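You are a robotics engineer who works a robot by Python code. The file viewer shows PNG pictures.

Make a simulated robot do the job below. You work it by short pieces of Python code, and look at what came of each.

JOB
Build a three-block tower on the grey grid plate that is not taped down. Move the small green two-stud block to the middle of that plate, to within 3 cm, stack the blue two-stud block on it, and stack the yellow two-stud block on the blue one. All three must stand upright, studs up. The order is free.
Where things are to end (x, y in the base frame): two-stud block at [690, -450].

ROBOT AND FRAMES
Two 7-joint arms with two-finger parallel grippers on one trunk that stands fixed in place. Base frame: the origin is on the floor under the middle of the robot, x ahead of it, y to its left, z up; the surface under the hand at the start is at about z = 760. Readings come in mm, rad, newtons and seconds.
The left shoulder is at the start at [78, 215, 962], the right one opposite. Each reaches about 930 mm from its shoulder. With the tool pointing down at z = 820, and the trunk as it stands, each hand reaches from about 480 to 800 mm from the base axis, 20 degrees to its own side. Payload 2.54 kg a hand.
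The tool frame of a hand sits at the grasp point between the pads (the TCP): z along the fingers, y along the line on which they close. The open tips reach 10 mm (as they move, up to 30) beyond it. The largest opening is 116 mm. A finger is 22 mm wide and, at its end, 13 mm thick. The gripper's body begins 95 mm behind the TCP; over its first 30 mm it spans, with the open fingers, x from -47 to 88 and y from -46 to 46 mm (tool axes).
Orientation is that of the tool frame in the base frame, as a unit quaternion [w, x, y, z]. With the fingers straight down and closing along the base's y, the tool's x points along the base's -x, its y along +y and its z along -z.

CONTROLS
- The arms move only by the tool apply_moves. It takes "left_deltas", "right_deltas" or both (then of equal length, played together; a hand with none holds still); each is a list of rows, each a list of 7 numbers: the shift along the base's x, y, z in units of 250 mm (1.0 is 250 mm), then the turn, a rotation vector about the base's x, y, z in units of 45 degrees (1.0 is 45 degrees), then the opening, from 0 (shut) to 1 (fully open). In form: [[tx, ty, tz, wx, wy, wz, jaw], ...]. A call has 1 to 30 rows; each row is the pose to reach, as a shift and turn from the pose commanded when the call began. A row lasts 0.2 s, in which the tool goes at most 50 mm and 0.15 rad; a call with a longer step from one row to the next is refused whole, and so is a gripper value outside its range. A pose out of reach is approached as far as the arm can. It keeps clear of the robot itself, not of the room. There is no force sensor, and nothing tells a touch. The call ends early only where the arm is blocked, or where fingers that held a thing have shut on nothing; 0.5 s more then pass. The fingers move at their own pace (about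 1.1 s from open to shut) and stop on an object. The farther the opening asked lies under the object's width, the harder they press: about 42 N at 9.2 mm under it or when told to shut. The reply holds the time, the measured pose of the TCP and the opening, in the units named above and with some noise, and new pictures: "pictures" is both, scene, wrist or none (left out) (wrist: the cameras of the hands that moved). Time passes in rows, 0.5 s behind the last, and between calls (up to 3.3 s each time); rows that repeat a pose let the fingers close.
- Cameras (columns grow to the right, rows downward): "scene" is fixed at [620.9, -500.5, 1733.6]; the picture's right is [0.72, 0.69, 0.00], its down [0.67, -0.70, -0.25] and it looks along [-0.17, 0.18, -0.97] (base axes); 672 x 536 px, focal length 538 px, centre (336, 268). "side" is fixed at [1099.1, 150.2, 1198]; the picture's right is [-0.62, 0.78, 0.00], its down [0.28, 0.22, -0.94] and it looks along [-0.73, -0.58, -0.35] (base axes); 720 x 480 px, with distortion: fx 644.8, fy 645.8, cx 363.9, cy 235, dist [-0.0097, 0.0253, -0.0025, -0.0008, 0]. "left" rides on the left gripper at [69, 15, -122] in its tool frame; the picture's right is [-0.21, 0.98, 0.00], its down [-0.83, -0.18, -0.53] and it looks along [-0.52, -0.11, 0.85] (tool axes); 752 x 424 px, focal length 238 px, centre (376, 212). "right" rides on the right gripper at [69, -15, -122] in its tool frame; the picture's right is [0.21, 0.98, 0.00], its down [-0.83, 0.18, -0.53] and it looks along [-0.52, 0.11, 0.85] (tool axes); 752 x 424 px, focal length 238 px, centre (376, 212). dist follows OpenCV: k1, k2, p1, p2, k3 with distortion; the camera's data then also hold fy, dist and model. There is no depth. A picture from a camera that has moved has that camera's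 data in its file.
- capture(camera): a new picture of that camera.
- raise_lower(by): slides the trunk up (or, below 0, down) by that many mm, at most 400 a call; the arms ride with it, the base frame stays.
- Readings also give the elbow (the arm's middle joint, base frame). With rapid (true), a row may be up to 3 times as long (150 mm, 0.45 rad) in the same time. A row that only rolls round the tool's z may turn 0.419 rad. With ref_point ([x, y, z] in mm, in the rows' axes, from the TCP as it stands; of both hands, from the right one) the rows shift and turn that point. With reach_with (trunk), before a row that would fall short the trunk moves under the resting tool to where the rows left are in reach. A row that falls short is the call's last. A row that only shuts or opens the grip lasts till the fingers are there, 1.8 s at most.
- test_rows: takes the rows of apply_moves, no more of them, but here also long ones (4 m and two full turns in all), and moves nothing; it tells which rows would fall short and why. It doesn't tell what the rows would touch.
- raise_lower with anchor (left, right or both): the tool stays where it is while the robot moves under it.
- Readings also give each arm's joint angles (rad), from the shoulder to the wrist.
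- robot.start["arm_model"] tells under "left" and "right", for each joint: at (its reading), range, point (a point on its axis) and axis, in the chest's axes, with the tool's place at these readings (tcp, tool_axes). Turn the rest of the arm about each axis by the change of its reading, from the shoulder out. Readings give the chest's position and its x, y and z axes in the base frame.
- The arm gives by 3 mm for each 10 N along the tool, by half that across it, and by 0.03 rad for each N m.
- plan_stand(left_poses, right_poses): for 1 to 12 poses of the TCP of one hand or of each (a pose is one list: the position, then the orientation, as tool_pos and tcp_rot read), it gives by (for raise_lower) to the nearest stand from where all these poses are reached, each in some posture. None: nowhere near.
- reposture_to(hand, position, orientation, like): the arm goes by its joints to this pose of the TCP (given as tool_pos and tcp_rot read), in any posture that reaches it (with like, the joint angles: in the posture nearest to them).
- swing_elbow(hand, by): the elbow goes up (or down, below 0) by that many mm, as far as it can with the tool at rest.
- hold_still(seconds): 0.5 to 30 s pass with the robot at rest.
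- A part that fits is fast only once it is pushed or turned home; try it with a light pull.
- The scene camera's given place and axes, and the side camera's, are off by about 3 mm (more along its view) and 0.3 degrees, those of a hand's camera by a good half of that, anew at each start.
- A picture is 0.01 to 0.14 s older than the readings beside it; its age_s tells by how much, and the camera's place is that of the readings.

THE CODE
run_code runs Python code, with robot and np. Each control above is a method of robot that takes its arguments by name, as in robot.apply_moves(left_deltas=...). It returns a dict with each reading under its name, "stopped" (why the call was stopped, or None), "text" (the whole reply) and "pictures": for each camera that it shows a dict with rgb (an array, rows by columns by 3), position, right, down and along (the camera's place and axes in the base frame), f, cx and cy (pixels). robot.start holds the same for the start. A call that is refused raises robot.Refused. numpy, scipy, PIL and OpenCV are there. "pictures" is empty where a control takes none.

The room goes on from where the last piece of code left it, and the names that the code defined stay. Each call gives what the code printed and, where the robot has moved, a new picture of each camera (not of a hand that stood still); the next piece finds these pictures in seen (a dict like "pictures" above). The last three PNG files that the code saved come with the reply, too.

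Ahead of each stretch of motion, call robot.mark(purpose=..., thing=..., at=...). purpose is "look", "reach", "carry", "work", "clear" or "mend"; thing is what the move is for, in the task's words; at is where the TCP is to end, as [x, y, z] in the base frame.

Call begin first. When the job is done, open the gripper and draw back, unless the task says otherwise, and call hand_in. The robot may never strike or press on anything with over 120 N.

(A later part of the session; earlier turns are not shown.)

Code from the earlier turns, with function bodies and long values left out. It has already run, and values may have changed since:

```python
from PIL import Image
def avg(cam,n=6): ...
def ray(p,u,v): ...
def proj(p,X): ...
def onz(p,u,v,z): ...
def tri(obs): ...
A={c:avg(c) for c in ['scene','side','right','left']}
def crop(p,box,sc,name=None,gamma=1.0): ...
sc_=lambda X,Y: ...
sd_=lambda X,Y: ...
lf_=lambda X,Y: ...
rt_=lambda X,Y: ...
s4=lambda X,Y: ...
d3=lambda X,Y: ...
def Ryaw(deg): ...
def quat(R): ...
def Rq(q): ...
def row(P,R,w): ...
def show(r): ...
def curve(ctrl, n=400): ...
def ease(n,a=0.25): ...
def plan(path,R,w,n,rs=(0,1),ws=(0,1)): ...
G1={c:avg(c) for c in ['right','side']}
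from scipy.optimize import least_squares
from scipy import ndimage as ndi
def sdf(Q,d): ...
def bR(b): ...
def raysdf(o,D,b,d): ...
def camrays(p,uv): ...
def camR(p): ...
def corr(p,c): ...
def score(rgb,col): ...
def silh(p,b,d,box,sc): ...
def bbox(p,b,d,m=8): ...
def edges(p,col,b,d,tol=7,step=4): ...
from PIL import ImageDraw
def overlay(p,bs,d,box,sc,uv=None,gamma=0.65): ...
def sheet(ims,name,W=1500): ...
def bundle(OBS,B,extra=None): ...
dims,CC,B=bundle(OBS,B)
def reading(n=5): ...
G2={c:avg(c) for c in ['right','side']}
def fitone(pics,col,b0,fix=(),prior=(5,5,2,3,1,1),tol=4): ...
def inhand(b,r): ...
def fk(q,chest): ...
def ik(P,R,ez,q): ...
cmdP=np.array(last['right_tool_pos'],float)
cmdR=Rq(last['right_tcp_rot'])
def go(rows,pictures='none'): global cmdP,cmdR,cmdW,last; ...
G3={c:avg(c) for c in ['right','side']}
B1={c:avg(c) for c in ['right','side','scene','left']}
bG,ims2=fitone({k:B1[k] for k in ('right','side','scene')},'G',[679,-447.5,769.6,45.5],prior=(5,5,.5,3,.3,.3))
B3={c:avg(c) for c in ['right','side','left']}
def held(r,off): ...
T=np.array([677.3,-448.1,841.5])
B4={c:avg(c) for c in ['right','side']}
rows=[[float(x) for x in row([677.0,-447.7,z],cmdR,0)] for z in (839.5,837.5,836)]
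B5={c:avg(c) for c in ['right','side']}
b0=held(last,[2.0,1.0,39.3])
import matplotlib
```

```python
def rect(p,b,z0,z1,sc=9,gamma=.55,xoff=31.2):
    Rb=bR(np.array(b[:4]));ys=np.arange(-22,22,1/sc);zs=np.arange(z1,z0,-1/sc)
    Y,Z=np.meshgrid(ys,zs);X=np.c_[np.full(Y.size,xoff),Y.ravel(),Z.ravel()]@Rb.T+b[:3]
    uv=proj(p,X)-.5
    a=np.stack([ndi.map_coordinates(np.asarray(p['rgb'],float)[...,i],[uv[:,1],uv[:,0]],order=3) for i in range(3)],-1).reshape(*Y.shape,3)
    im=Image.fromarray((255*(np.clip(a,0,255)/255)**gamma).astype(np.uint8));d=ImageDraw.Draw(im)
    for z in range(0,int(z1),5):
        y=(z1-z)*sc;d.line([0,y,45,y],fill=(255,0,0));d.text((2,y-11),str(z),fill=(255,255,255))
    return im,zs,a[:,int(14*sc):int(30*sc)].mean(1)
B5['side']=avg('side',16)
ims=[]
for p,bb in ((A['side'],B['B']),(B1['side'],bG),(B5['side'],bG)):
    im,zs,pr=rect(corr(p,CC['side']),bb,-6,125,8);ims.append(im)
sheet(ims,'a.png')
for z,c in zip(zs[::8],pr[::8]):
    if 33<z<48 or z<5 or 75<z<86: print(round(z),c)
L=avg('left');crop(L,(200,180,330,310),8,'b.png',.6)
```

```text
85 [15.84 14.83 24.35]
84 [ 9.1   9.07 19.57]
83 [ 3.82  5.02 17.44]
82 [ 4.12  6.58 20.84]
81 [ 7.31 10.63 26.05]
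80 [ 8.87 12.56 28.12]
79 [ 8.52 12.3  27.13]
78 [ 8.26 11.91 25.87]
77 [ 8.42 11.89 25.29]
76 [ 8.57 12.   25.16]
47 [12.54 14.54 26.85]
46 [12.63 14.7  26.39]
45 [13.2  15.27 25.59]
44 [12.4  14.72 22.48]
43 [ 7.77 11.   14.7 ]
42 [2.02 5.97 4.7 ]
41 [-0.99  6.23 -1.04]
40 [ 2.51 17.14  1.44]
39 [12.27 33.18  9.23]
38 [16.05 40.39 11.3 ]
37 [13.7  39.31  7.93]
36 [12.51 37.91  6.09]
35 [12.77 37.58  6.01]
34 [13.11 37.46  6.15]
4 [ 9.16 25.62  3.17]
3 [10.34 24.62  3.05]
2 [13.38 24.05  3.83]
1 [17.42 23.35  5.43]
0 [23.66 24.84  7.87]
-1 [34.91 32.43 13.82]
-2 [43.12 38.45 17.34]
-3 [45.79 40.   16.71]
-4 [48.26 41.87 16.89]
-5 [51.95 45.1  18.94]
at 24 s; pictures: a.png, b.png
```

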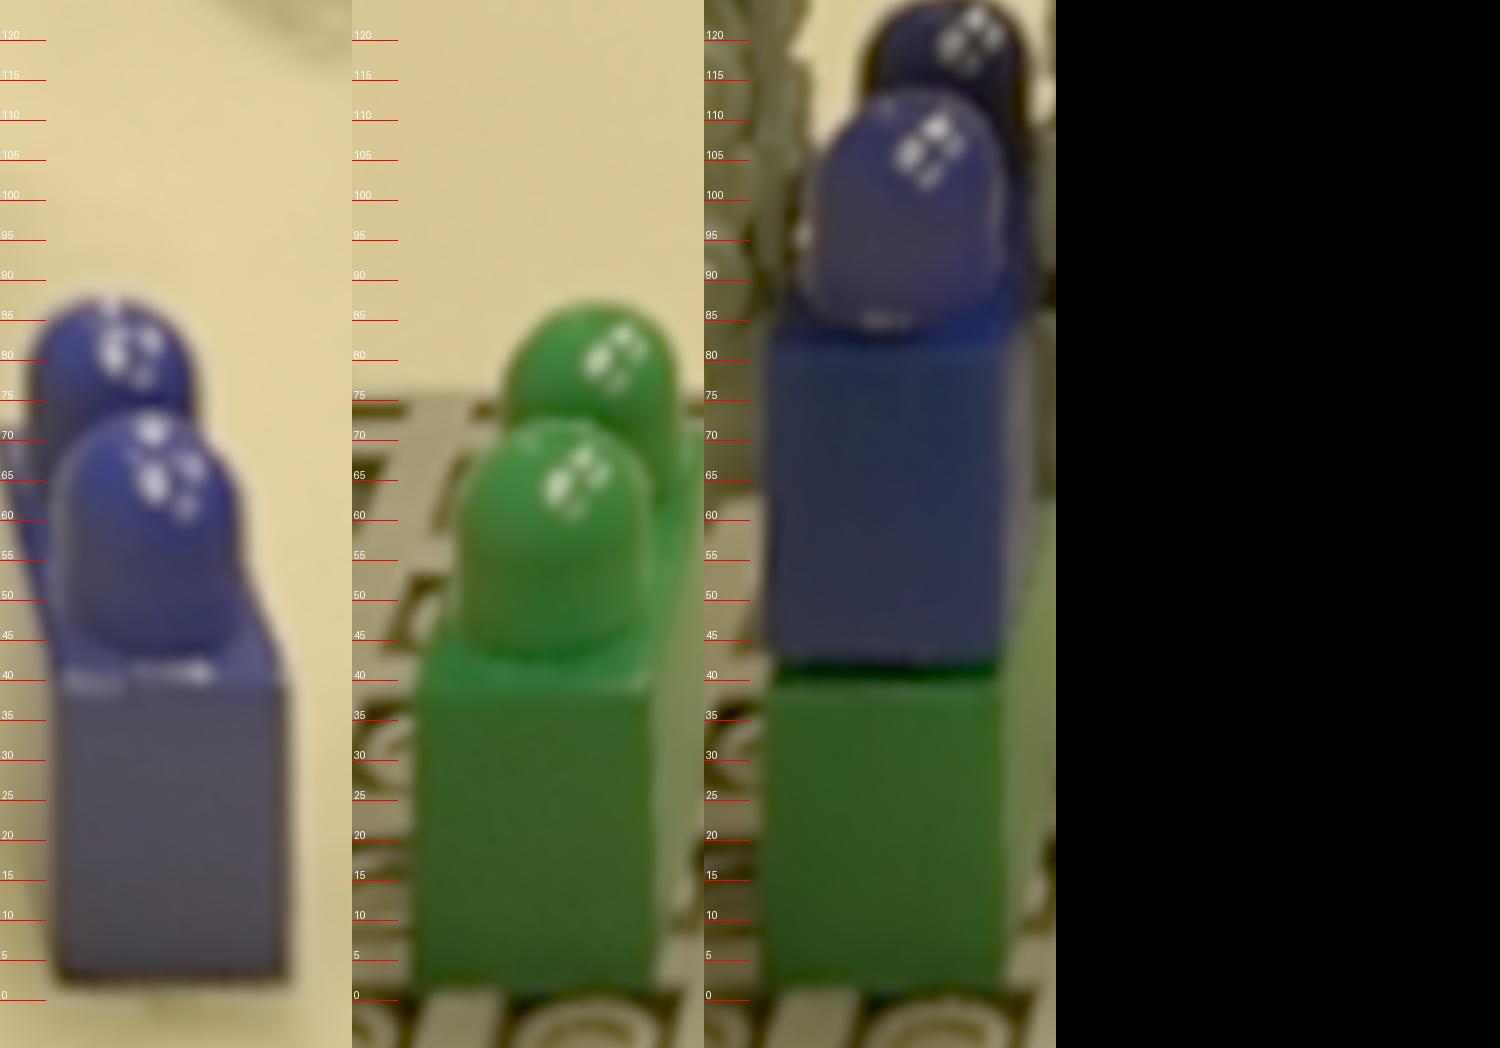

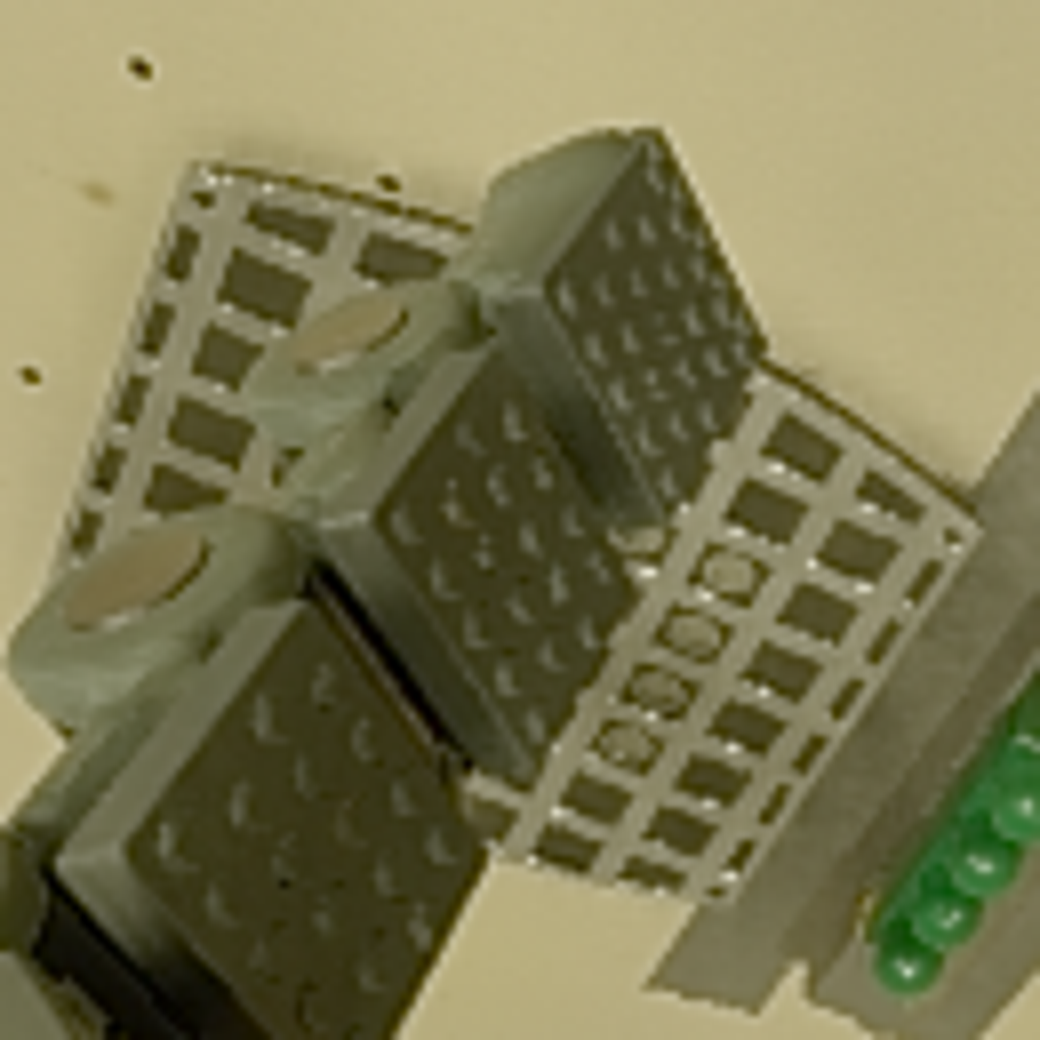

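```python
robot.mark(purpose='work',thing='blue two-stud block',at=[677,-447.8,858])
rows=[[float(x) for x in row([677.1,-447.8,z],cmdR,0)] for z in (841,847,852,855,857)]
go(rows)
B6={c:avg(c,10) for c in ['right','side']}; B6['r']=last
sheet([rect(corr(p,CC['side']),bG,-6,130,7)[0] for p in (B5['side'],B6['side'])]+[crop(B6['right'],(345,105,425,260),6,None,.55)],'a.png')
```

```text
None t 25.8 pos [677.4, -447.0, 857.5] rot err deg [ 0.   -0.   -0.02] w 31.1 cmd [ 677.1 -447.8  857. ]
 q [-1.127, 2.496, 0.625, 0.848, -0.857, 1.363, -0.838] elbow [344.9, -416.7, 1152.3] chest [47.7, 0.2, 1042.3]
at 26 s; pictures: scene, right, side, a.png
```

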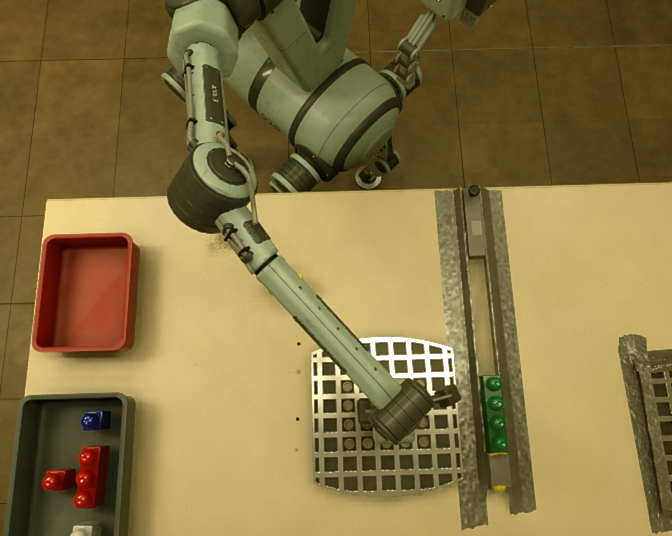

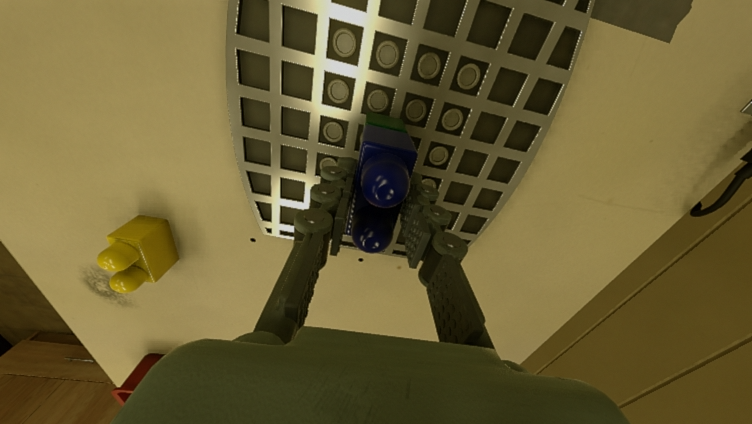

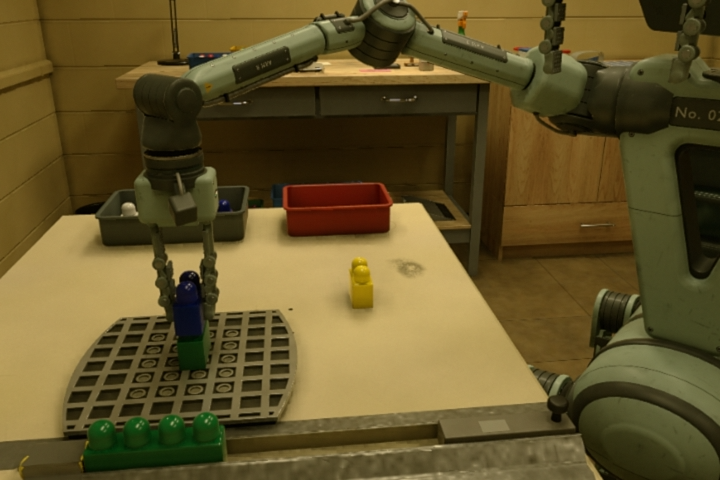

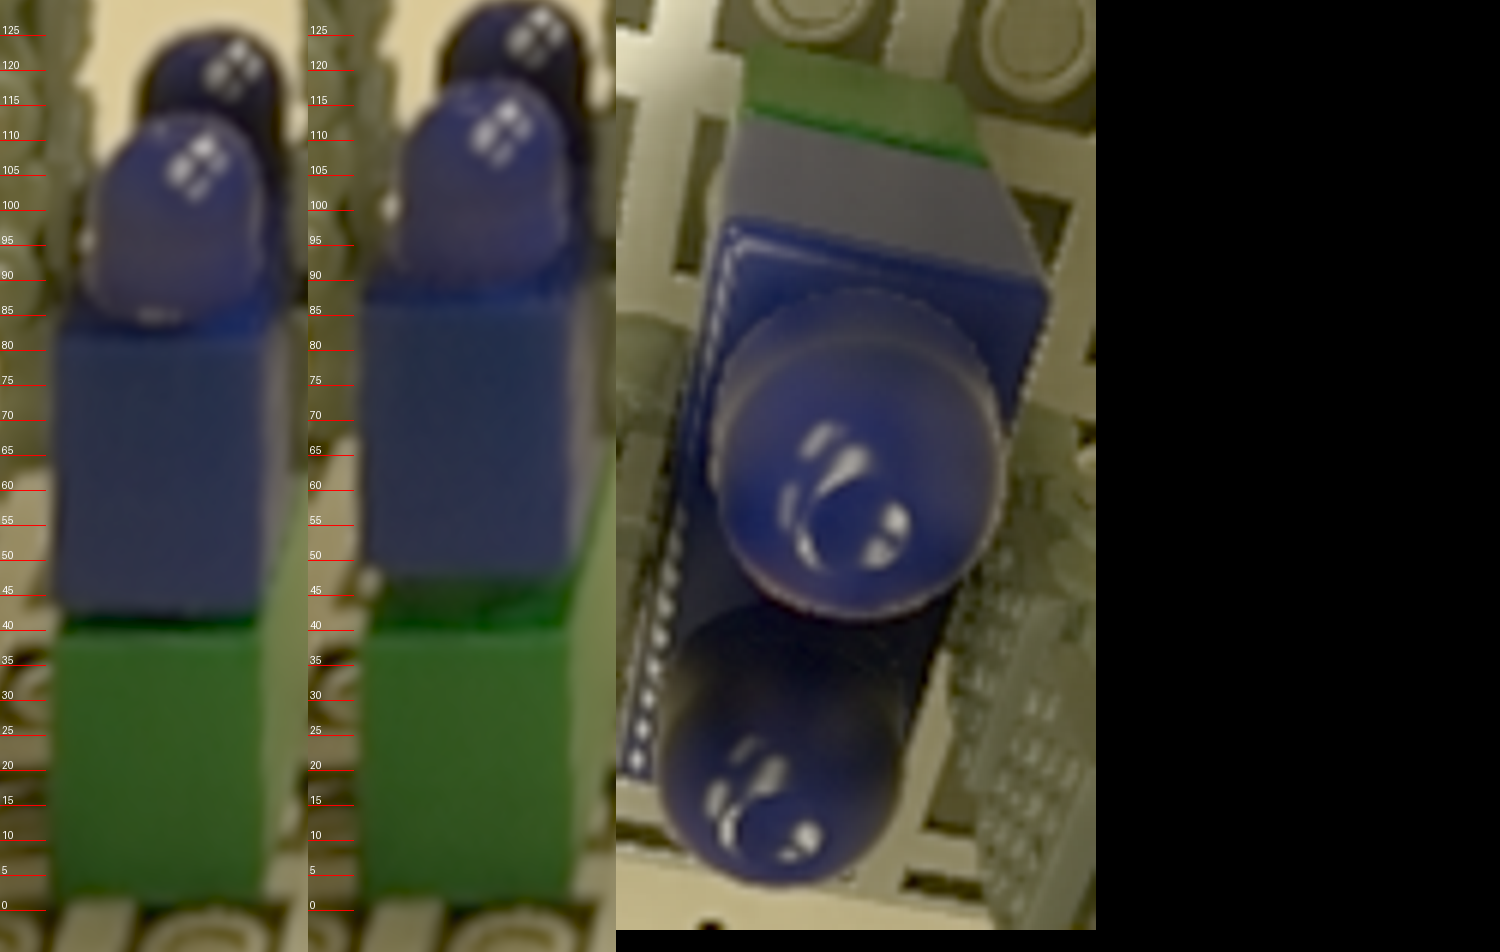

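```python
bBt=np.array([496.3,-282.2,757.8,45.2])
ims=[]
for pp,bb in ((G1['right'],bBt),(G2['right'],bBt),(B1['right'],bG),(G2['right'],B['Y']),(B5['right'],B['Y'])):
    q=corr(pp,CC['right']);ims.append(crop(q,bbox(q,bb,dims,3),5,None,.55))
sheet(ims,'a.png',1600)
```

```text
at 26 s; pictures: a.png
```

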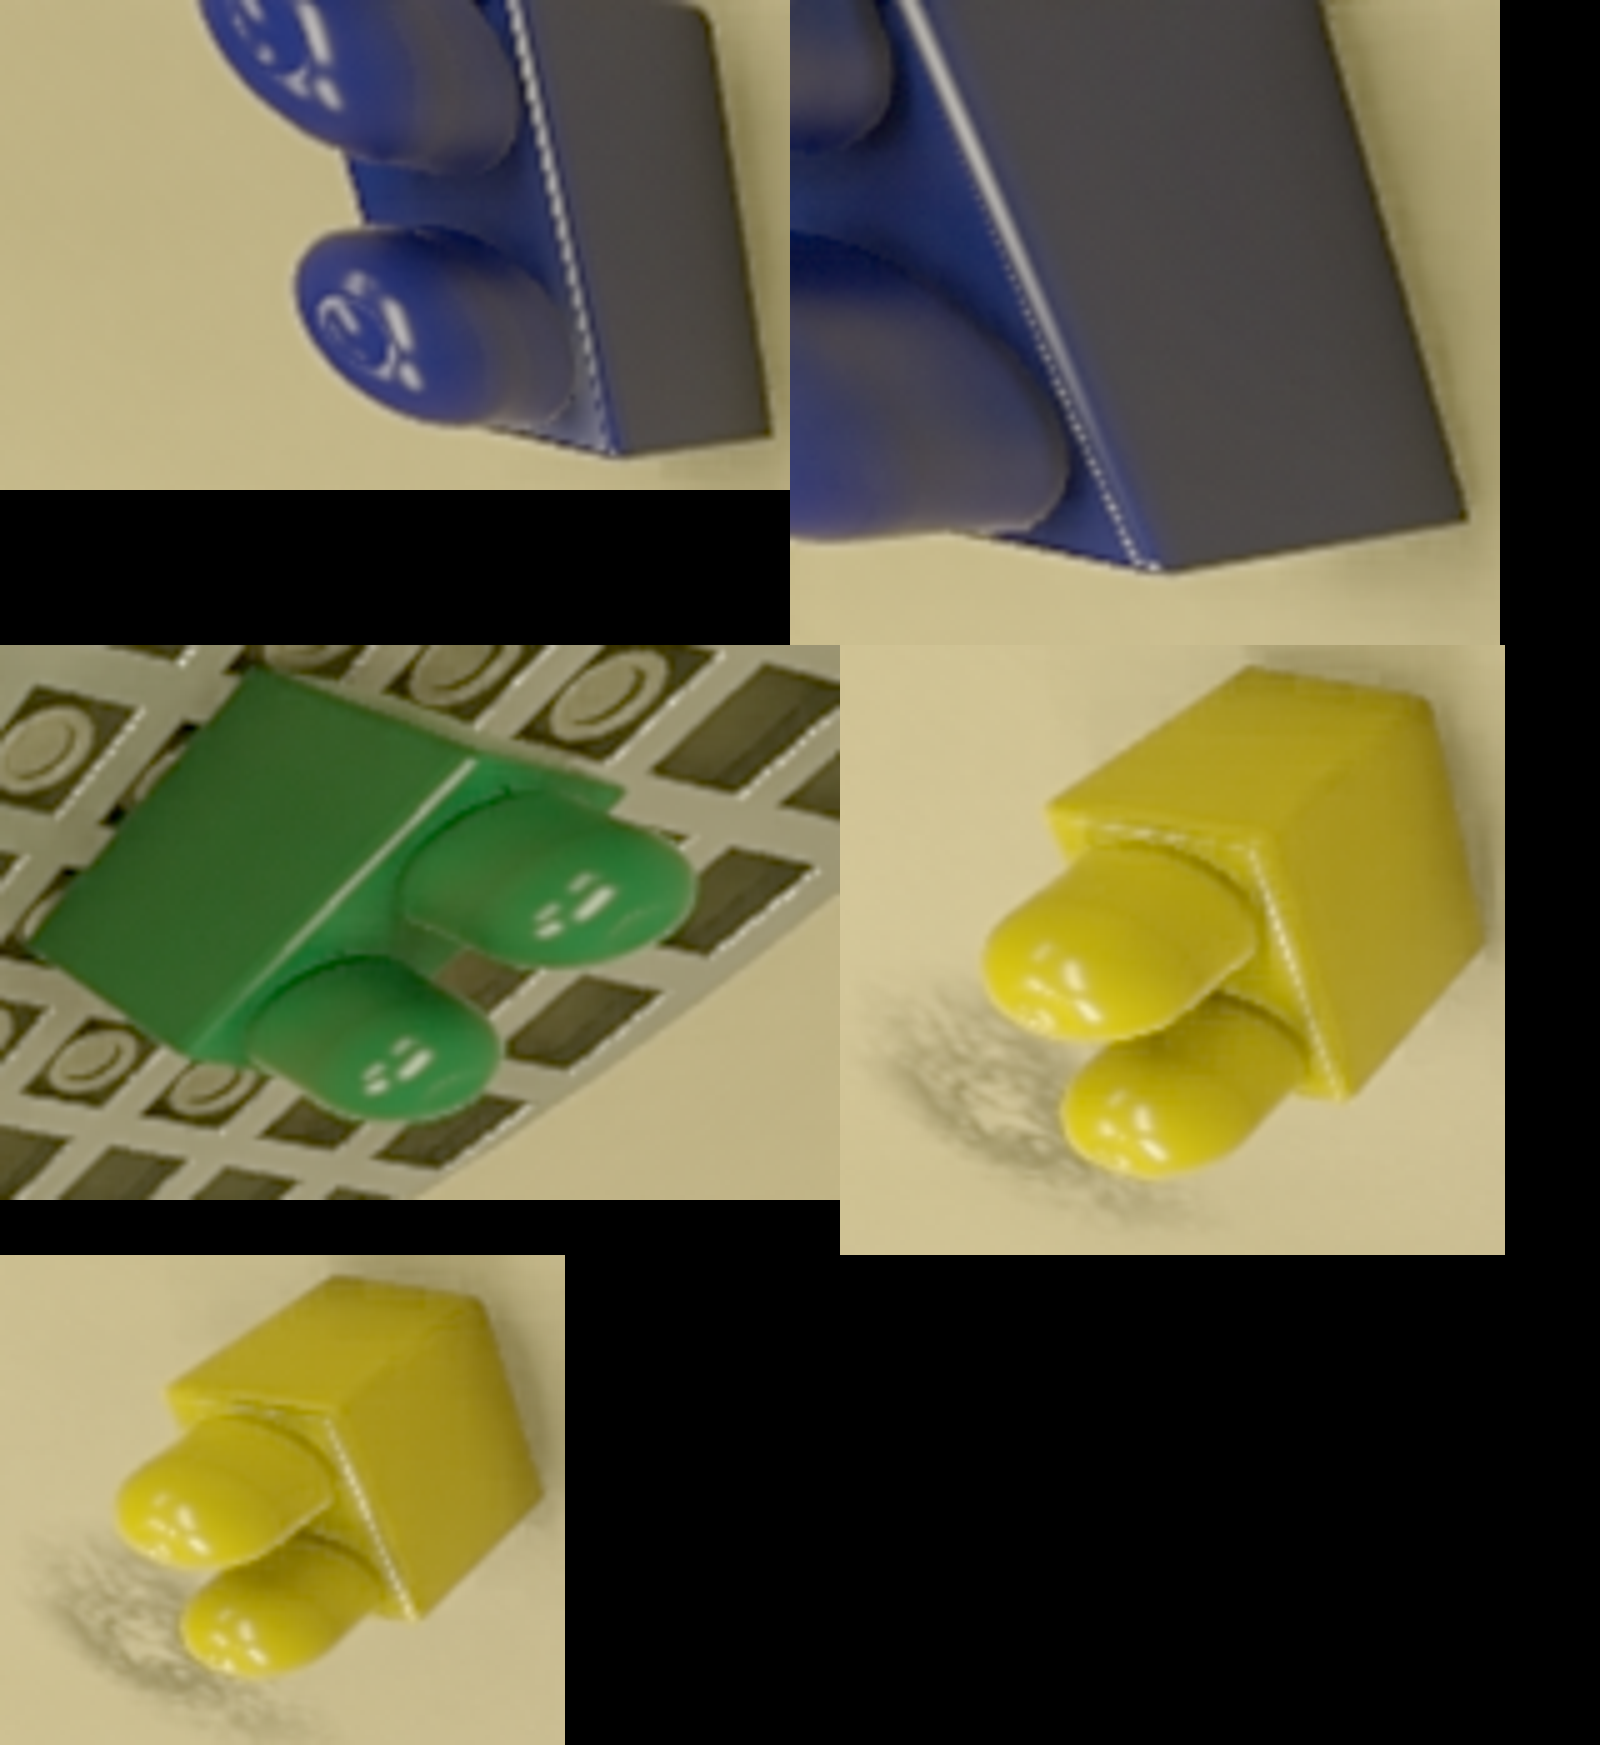

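```python
def sdf(Q,d):
    L,W,Hh,r,hs,pi=d[:6]; rr=d[6] if len(d)>6 else .8
    q=np.abs(Q-[0,0,Hh/2])-[L/2-rr,W/2-rr,Hh/2-rr]
    b=np.linalg.norm(np.maximum(q,0),axis=-1)+np.minimum(q.max(-1),0)-rr
    x=np.abs(Q[...,0])-pi/2; z=Q[...,2]-np.clip(Q[...,2],Hh-5,Hh+hs)
    return np.minimum(b,np.sqrt(x*x+Q[...,1]**2+z*z)-r)
_score=score
def score(rgb,col):
    if col=='Bd': return 65-np.asarray(rgb,float)[...,0]
    return _score(rgb,col)
O2=[]
for cam,p,cols in [('scene',A['scene'],'Y'),('side',A['side'],'Y'),('right',A['right'],'BY'),('right',G1['right'],'BY'),('right',G2['right'],'BY'),('right',G3['right'],'Y'),('right',B1['right'],'Y'),('right',B3['right'],'Y'),('right',B6['right'],'Y'),('left',A['left'],'Y'),('left',A['left2'],'BY')]:
    for c in cols:
        q=corr(p,CC[cam]);uv=edges(q,'Bd' if c=='B' else c,B[c],dims,tol=3.5); O2.append((q,c,uv,camrays(q,uv)@camR(q).T))
n=len(O2)
def f(x):
    d=x[:7];res=[];yw={'B':x[7],'Y':x[8]}
    for k,(q,c,uv,D) in enumerate(O2):
        o=x[9+3*k:12+3*k];bb=np.r_[B[c][:3]+o,yw[c]]
        key=(k,d.tobytes(),bb.tobytes())
        if key not in cache:
            s=raysdf(q['position'],D,bb,d)/(np.linalg.norm(bb[:3]-q['position'])/q['f'])/.25
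            cache[key]=np.sign(s)*np.sqrt(np.log1p(s*s))*.5
        res+= [cache[key],o/1.0]
    return np.concatenate(res)
cache={}
x0=np.r_[dims[:6],1.5,45,45,np.zeros(3*n)]
def J(x):
    f0=f(x);return np.stack([(f(x+np.eye(len(x))[i]*.02)-f0)/.02 for i in range(len(x))],1)
s=least_squares(f,x0,jac=J,max_nfev=40);print(s.cost,s.x[:9],np.sqrt(np.diag(np.linalg.inv(s.jac.T@s.jac)))[:9]);print(s.x[9:].reshape(-1,3))
dims2=s.x[:7]
```

```text
122.74476833047926 [61.49 29.51 39.05 12.27 11.83 31.84 -4.39 44.84 44.93] [2.50e-01 7.91e-02 9.63e-02 2.45e-02 1.21e-01 1.14e-01 6.53e+11 1.33e-01
 7.44e-02]
[[-0.13 -0.24  0.08]
 [-0.48  0.1   0.41]
 [ 0.4  -0.06 -0.  ]
 [-0.05 -0.05 -0.01]
 [ 0.68 -0.34  0.97]
 [ 0.5  -0.24  0.28]
 [-0.8   0.57  0.7 ]
 [-0.45  0.72  0.95]
 [-0.67  0.73 -0.12]
 [ 1.38 -1.42 -0.89]
 [-0.71  0.59  0.11]
 [ 0.12  0.13  1.42]
 [ 0.17  0.08  0.26]
 [-0.03 -0.17  0.02]
 [-0.03  0.28  0.31]]
at 26 s; pictures: none, as the robot has not moved
```

```python
def top(p,b,z,xr=(15,65),yr=(-25,25),sc=9,gamma=.55):
    Rb=bR(np.array(b[:4]));ys=np.arange(yr[1],yr[0],-1/sc);xs=np.arange(xr[1],xr[0],-1/sc)
    Y,X=np.meshgrid(ys,xs);W=np.c_[X.ravel(),Y.ravel(),np.full(X.size,z)]@Rb.T+b[:3]
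    uv=proj(p,W)-.5
    a=np.stack([ndi.map_coordinates(np.asarray(p['rgb'],float)[...,i],[uv[:,1],uv[:,0]],order=3) for i in range(3)],-1).reshape(*Y.shape,3)
    im=Image.fromarray((255*(np.clip(a,0,255)/255)**gamma).astype(np.uint8));d=ImageDraw.Draw(im)
    for x in range(xr[0],xr[1],5):
        y=(xr[1]-x)*sc;d.line([0,y,60,y],fill=(255,0,0));d.text((2,y-11),str(x),fill=(255,255,255))
    return im
sheet([top(corr(p['right'],CC['right']),bG,z,sc=7) for z in (0.5,41) for p in (G3,B3,B5,B6)],'a.png',1400)
```

```text
at 26 s; pictures: a.png
```

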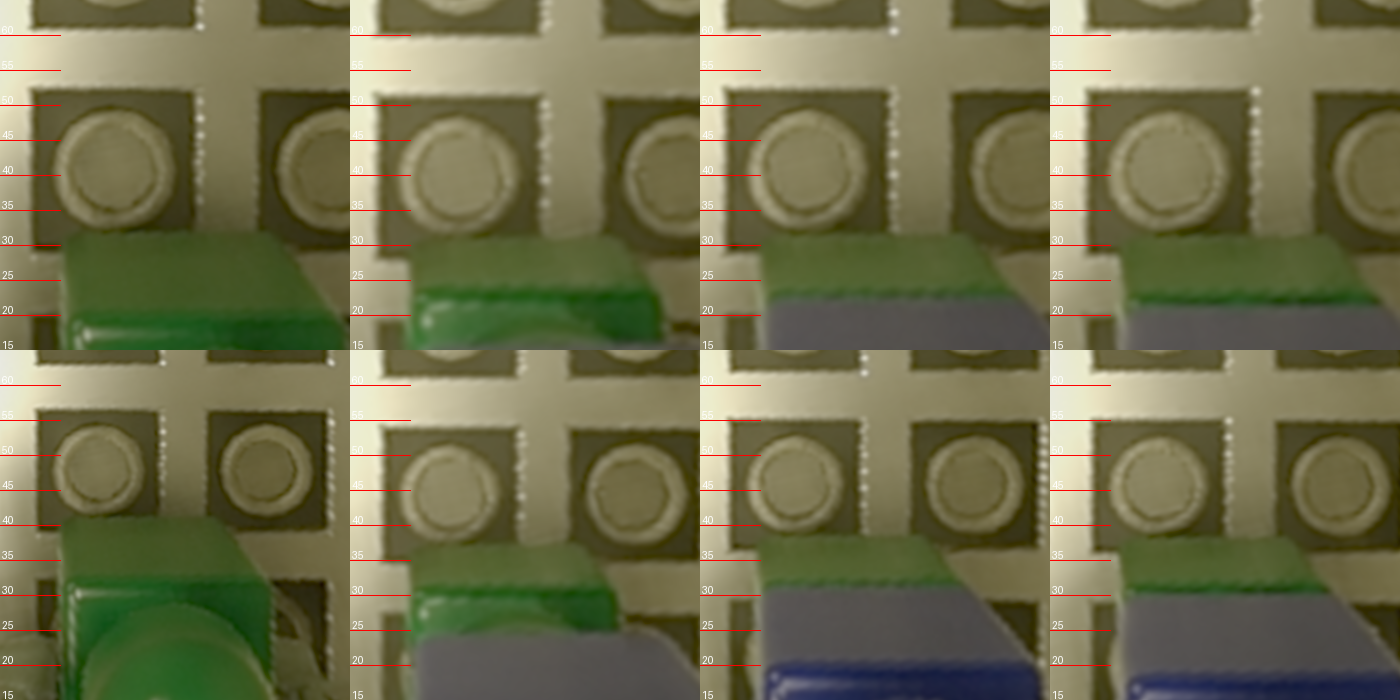

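```python
robot.mark(purpose='work',thing='blue two-stud block',at=[677,-447.8,852])
rows=[[float(x) for x in row([677.3,-448.0,z],cmdR,0)] for z in (864,873,879,875,867,860,854,849,844,840,836,833,830.5,829)]
go(rows)
B7={c:avg(c,10) for c in ['right','side']}; B7['r']=last
print(last['chest axes'])
sheet([rect(corr(p,CC['side']),bG,-6,130,7)[0] for p in (B5['side'],B7['side'])]+[crop(B7['right'],(345,105,425,260),6,None,.55)],'a.png')
```

```text
None t 28.7 pos [676.0, -448.5, 852.8] rot err deg [-0.29 -0.49 -0.02] w 31.1 cmd [ 677.3 -448.   829. ]
 q [-1.14, 2.498, 0.614, 0.848, -0.848, 1.335, -0.84] elbow [345.8, -416.1, 1146.8] chest [44.8, 1.7, 1044.1]
[[1.0, 0.0, 0.0044], [0.0, 1.0, -0.0024], [-0.0044, 0.0024, 1.0]]
at 29 s; pictures: scene, right, left, side, a.png
```

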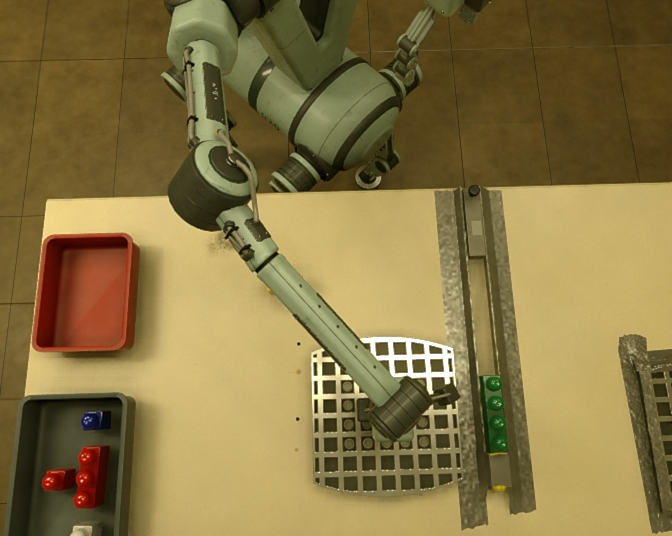

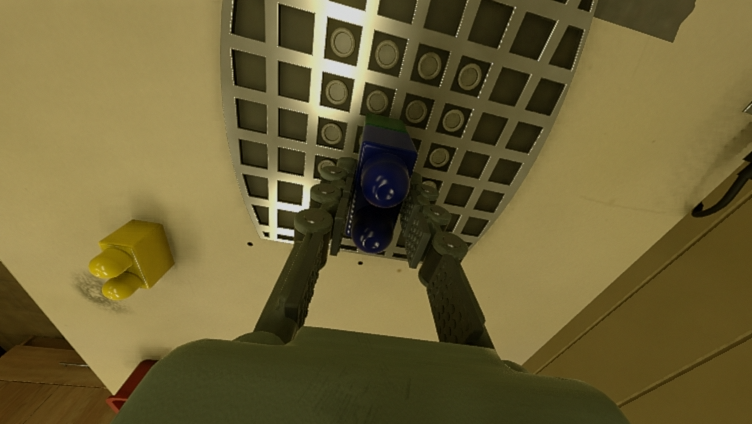

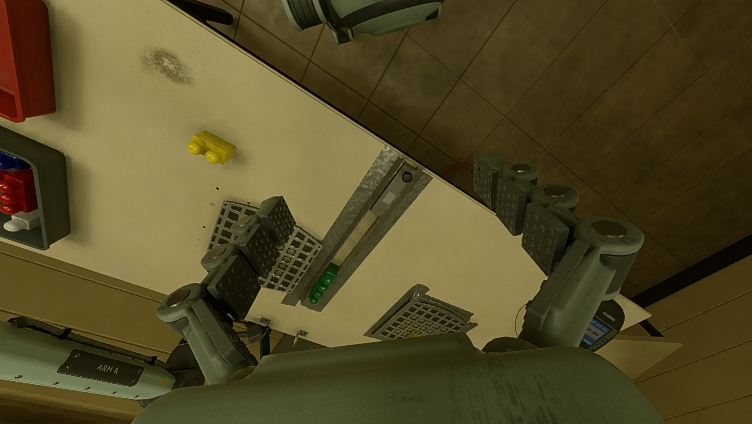

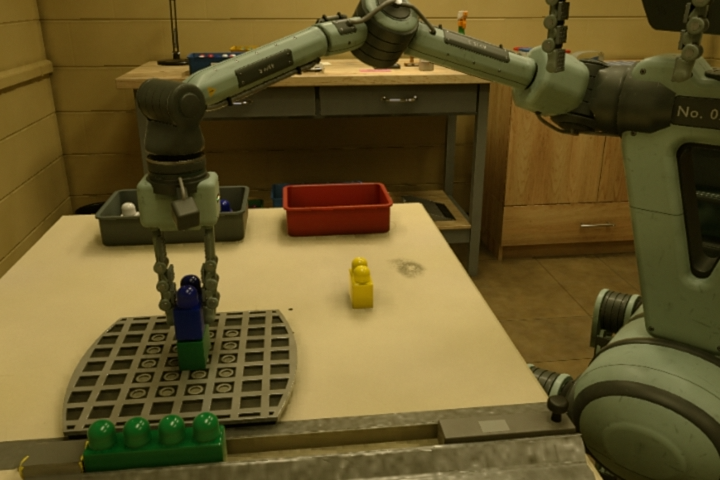

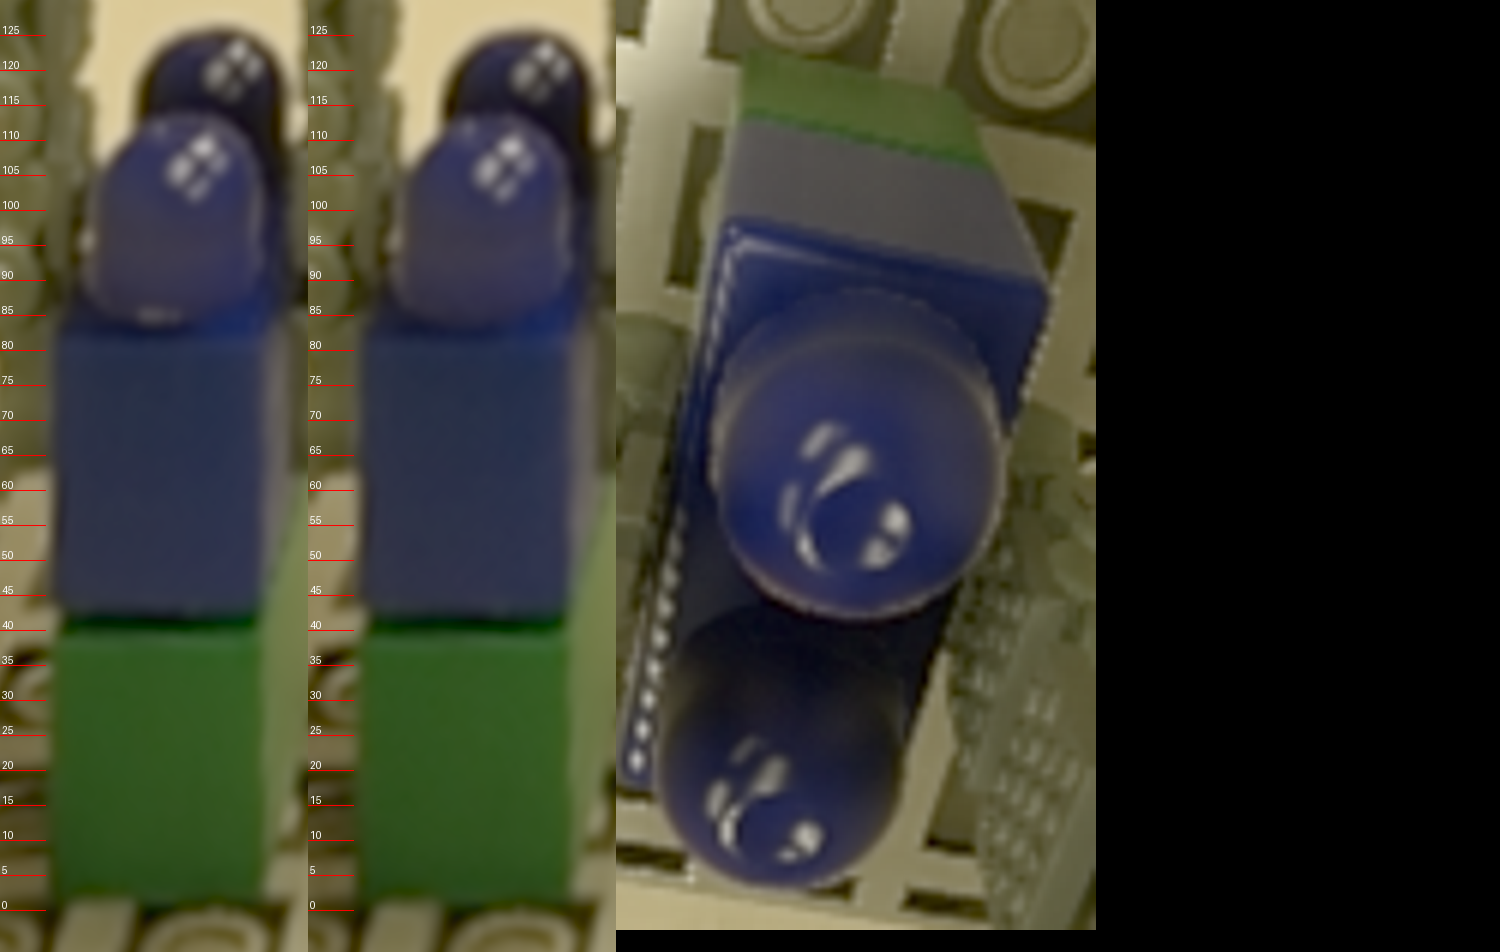

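```python
robot.mark(purpose='work',thing='blue two-stud block',at=[677,-448,856])
rows=[[float(x) for x in row([677.0,-448.3,z],cmdR,0)] for z in (836,845,852,855)]
go(rows)
B8={c:avg(c,10) for c in ['right','side']}; B8['r']=last
sheet([rect(corr(p,CC['side']),bG,-6,130,7)[0] for p in (B7['side'],B8['side'])]+[crop(B8['right'],(345,105,425,260),6,None,.55)],'a.png')
```

```text
None t 29.9 pos [677.2, -450.1, 854.6] rot err deg [-0.    0.    0.08] w 31.1 cmd [ 677.  -448.3  855. ]
 q [-1.124, 2.498, 0.607, 0.852, -0.843, 1.353, -0.843] elbow [346.8, -417.2, 1155.4] chest [48.0, -1.5, 1042.2]
at 30 s; pictures: scene, right, left, side, a.png
```

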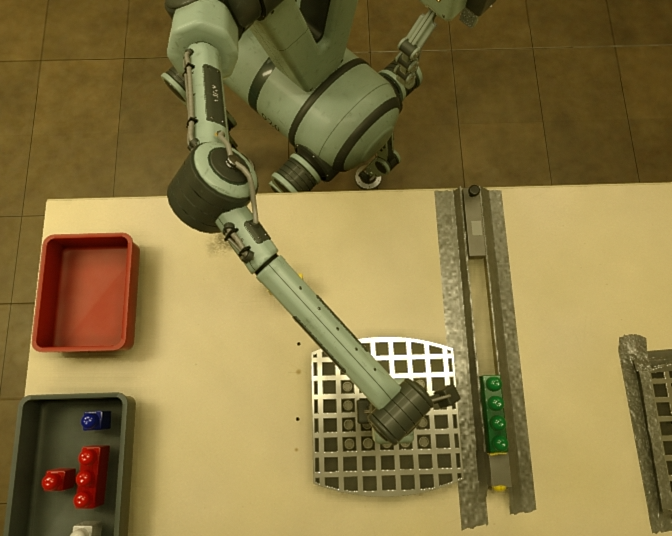

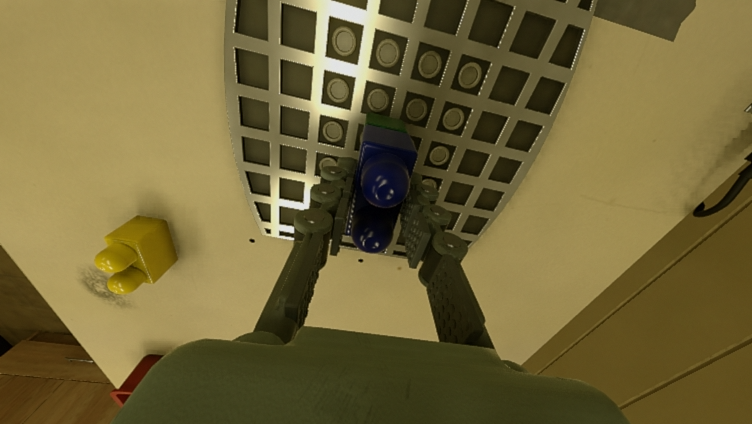

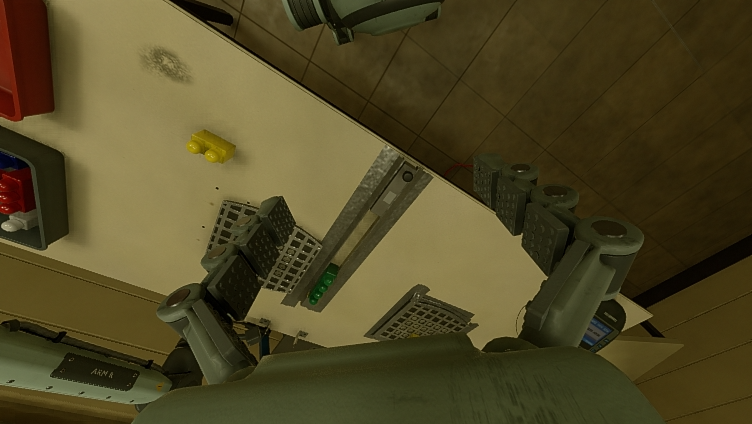

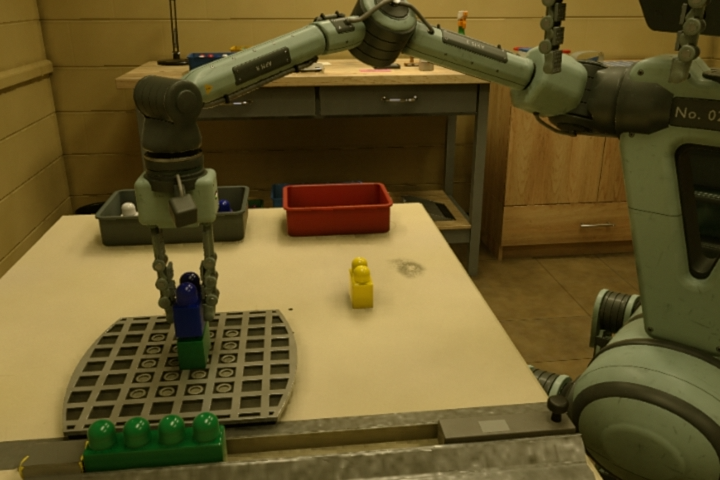

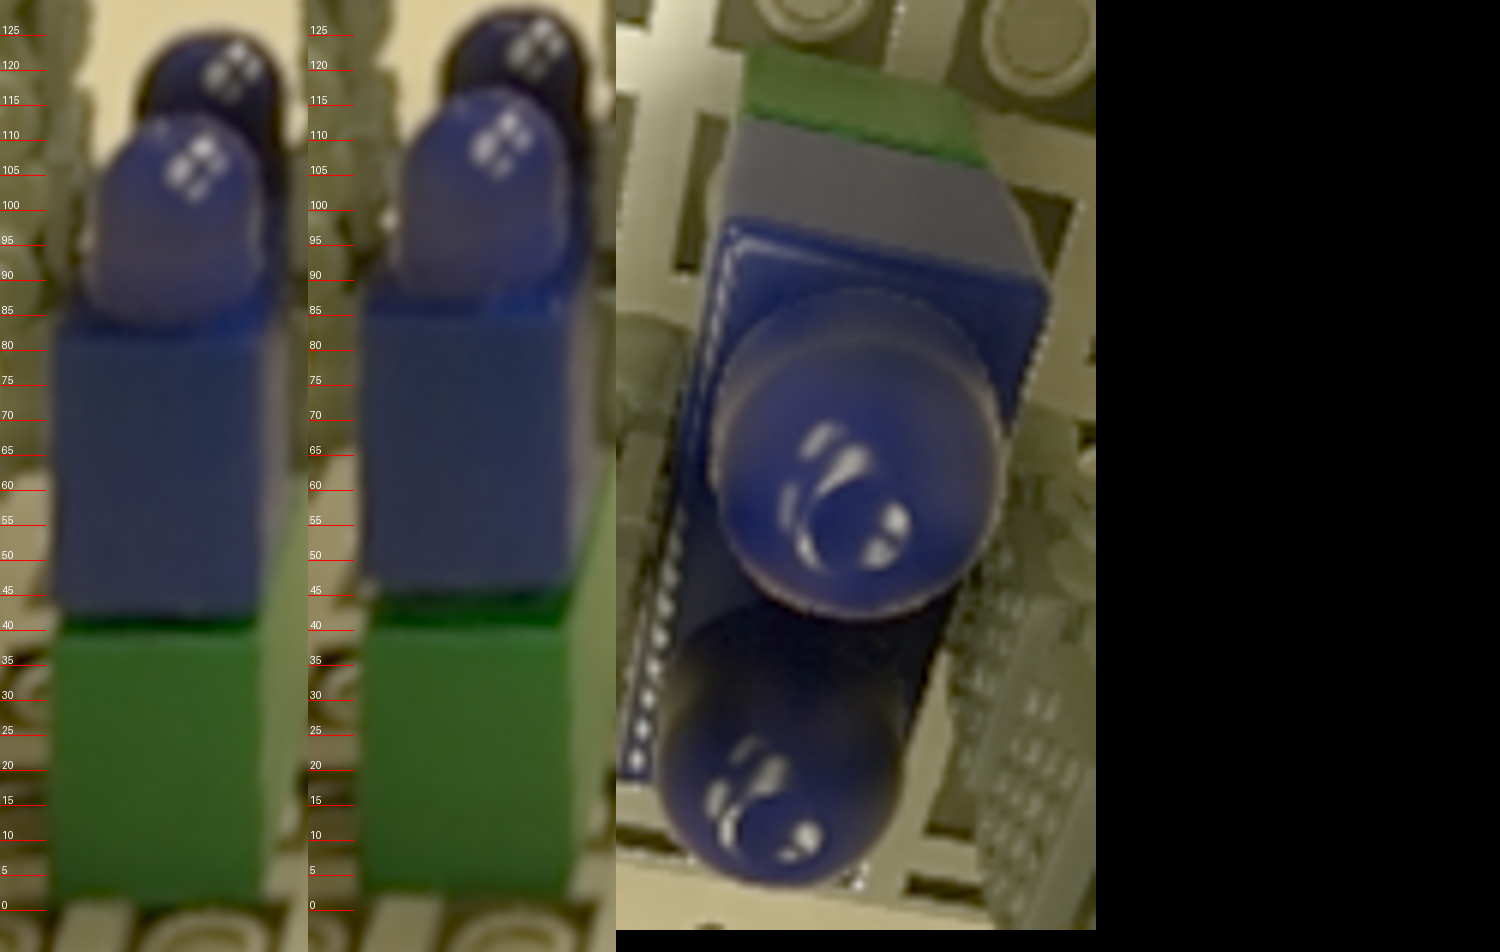

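```python
robot.mark(purpose='carry',thing='blue two-stud block',at=[677,-448,852])
rows=[[float(x) for x in row([677.0,-448.0,z],cmdR,0)] for z in (852,850)]
go(rows)
robot.mark(purpose='clear',thing='blue two-stud block',at=[677,-448,852])
go([[0,0,0,0,0,0,56/116]])
B9={c:avg(c) for c in ['right','side']}; B9['r']=last
T=np.array([404.0,-402.2,797.0]); H=T+[0,0,62]
robot.mark(purpose='reach',thing='yellow two-stud block',at=T.tolist())
a=cmdP+[0,0,50]
path=np.vstack([[cmdP],curve([a,a+[0,0,40],a+[0,0,45],H+[0,0,55],H+[0,0,35],H])])
go(plan(path,Ryaw(-135.0),56,15))
Y1={c:avg(c) for c in ['right','side','scene']}; Y1['r']=last
bY,ims=fitone({k:Y1[k] for k in ('right','side')},'Y',B['Y']+[0,0,1,0],prior=(5,5,.5,3,.05,.05));print(bY,inhand(bY,last))
bB2,ims2=fitone({k:Y1[k] for k in ('side','scene')},'B',bG+[0,0,42,0,0,0],prior=(5,5,1,3,.3,.3));print(bB2)
q=corr(Y1['right'],CC['right'])
sheet(ims+ims2+[rect(corr(Y1['side'],CC['side']),bG,-6,130,5)[0]],'a.png',1800)
```

```text
None t 30.7 pos [676.4, -448.0, 851.8] rot err deg [-0.    0.    0.08] w 31.1 cmd [ 677. -448.  850.]
 q [-1.127, 2.496, 0.607, 0.855, -0.841, 1.344, -0.841] elbow [346.0, -415.7, 1153.7] chest [47.8, -1.4, 1042.5]
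None t 31.6 pos [676.6, -447.9, 851.2] rot err deg [-0.15  0.06  0.08] w 55.9 cmd [ 677. -448.  850.]
 q [-1.131, 2.498, 0.606, 0.857, -0.843, 1.344, -0.84] elbow [344.9, -415.4, 1152.1] chest [48.1, -1.6, 1042.4]
rows 15 max step 32.9 0.0
None t 34.9 pos [403.4, -402.7, 858.3] rot err deg [-0.24  0.27 -0.18] w 55.9 cmd [ 404.  -402.2  859. ]
 q [-0.037, 1.859, 0.023, 2.096, -1.328, 1.421, -0.265] elbow [100.5, -549.7, 1142.1] chest [48.1, -1.6, 1042.2]
[ 404.64 -401.95  757.96   45.28   -0.     -0.  ] (array([  2.04,   0.39, 100.33]), array([-0.03,  0.36, -0.46]))
[ 678.28 -447.25  811.85   44.53   -0.15    0.08]
at 35 s; pictures: scene, right, side, a.png
```

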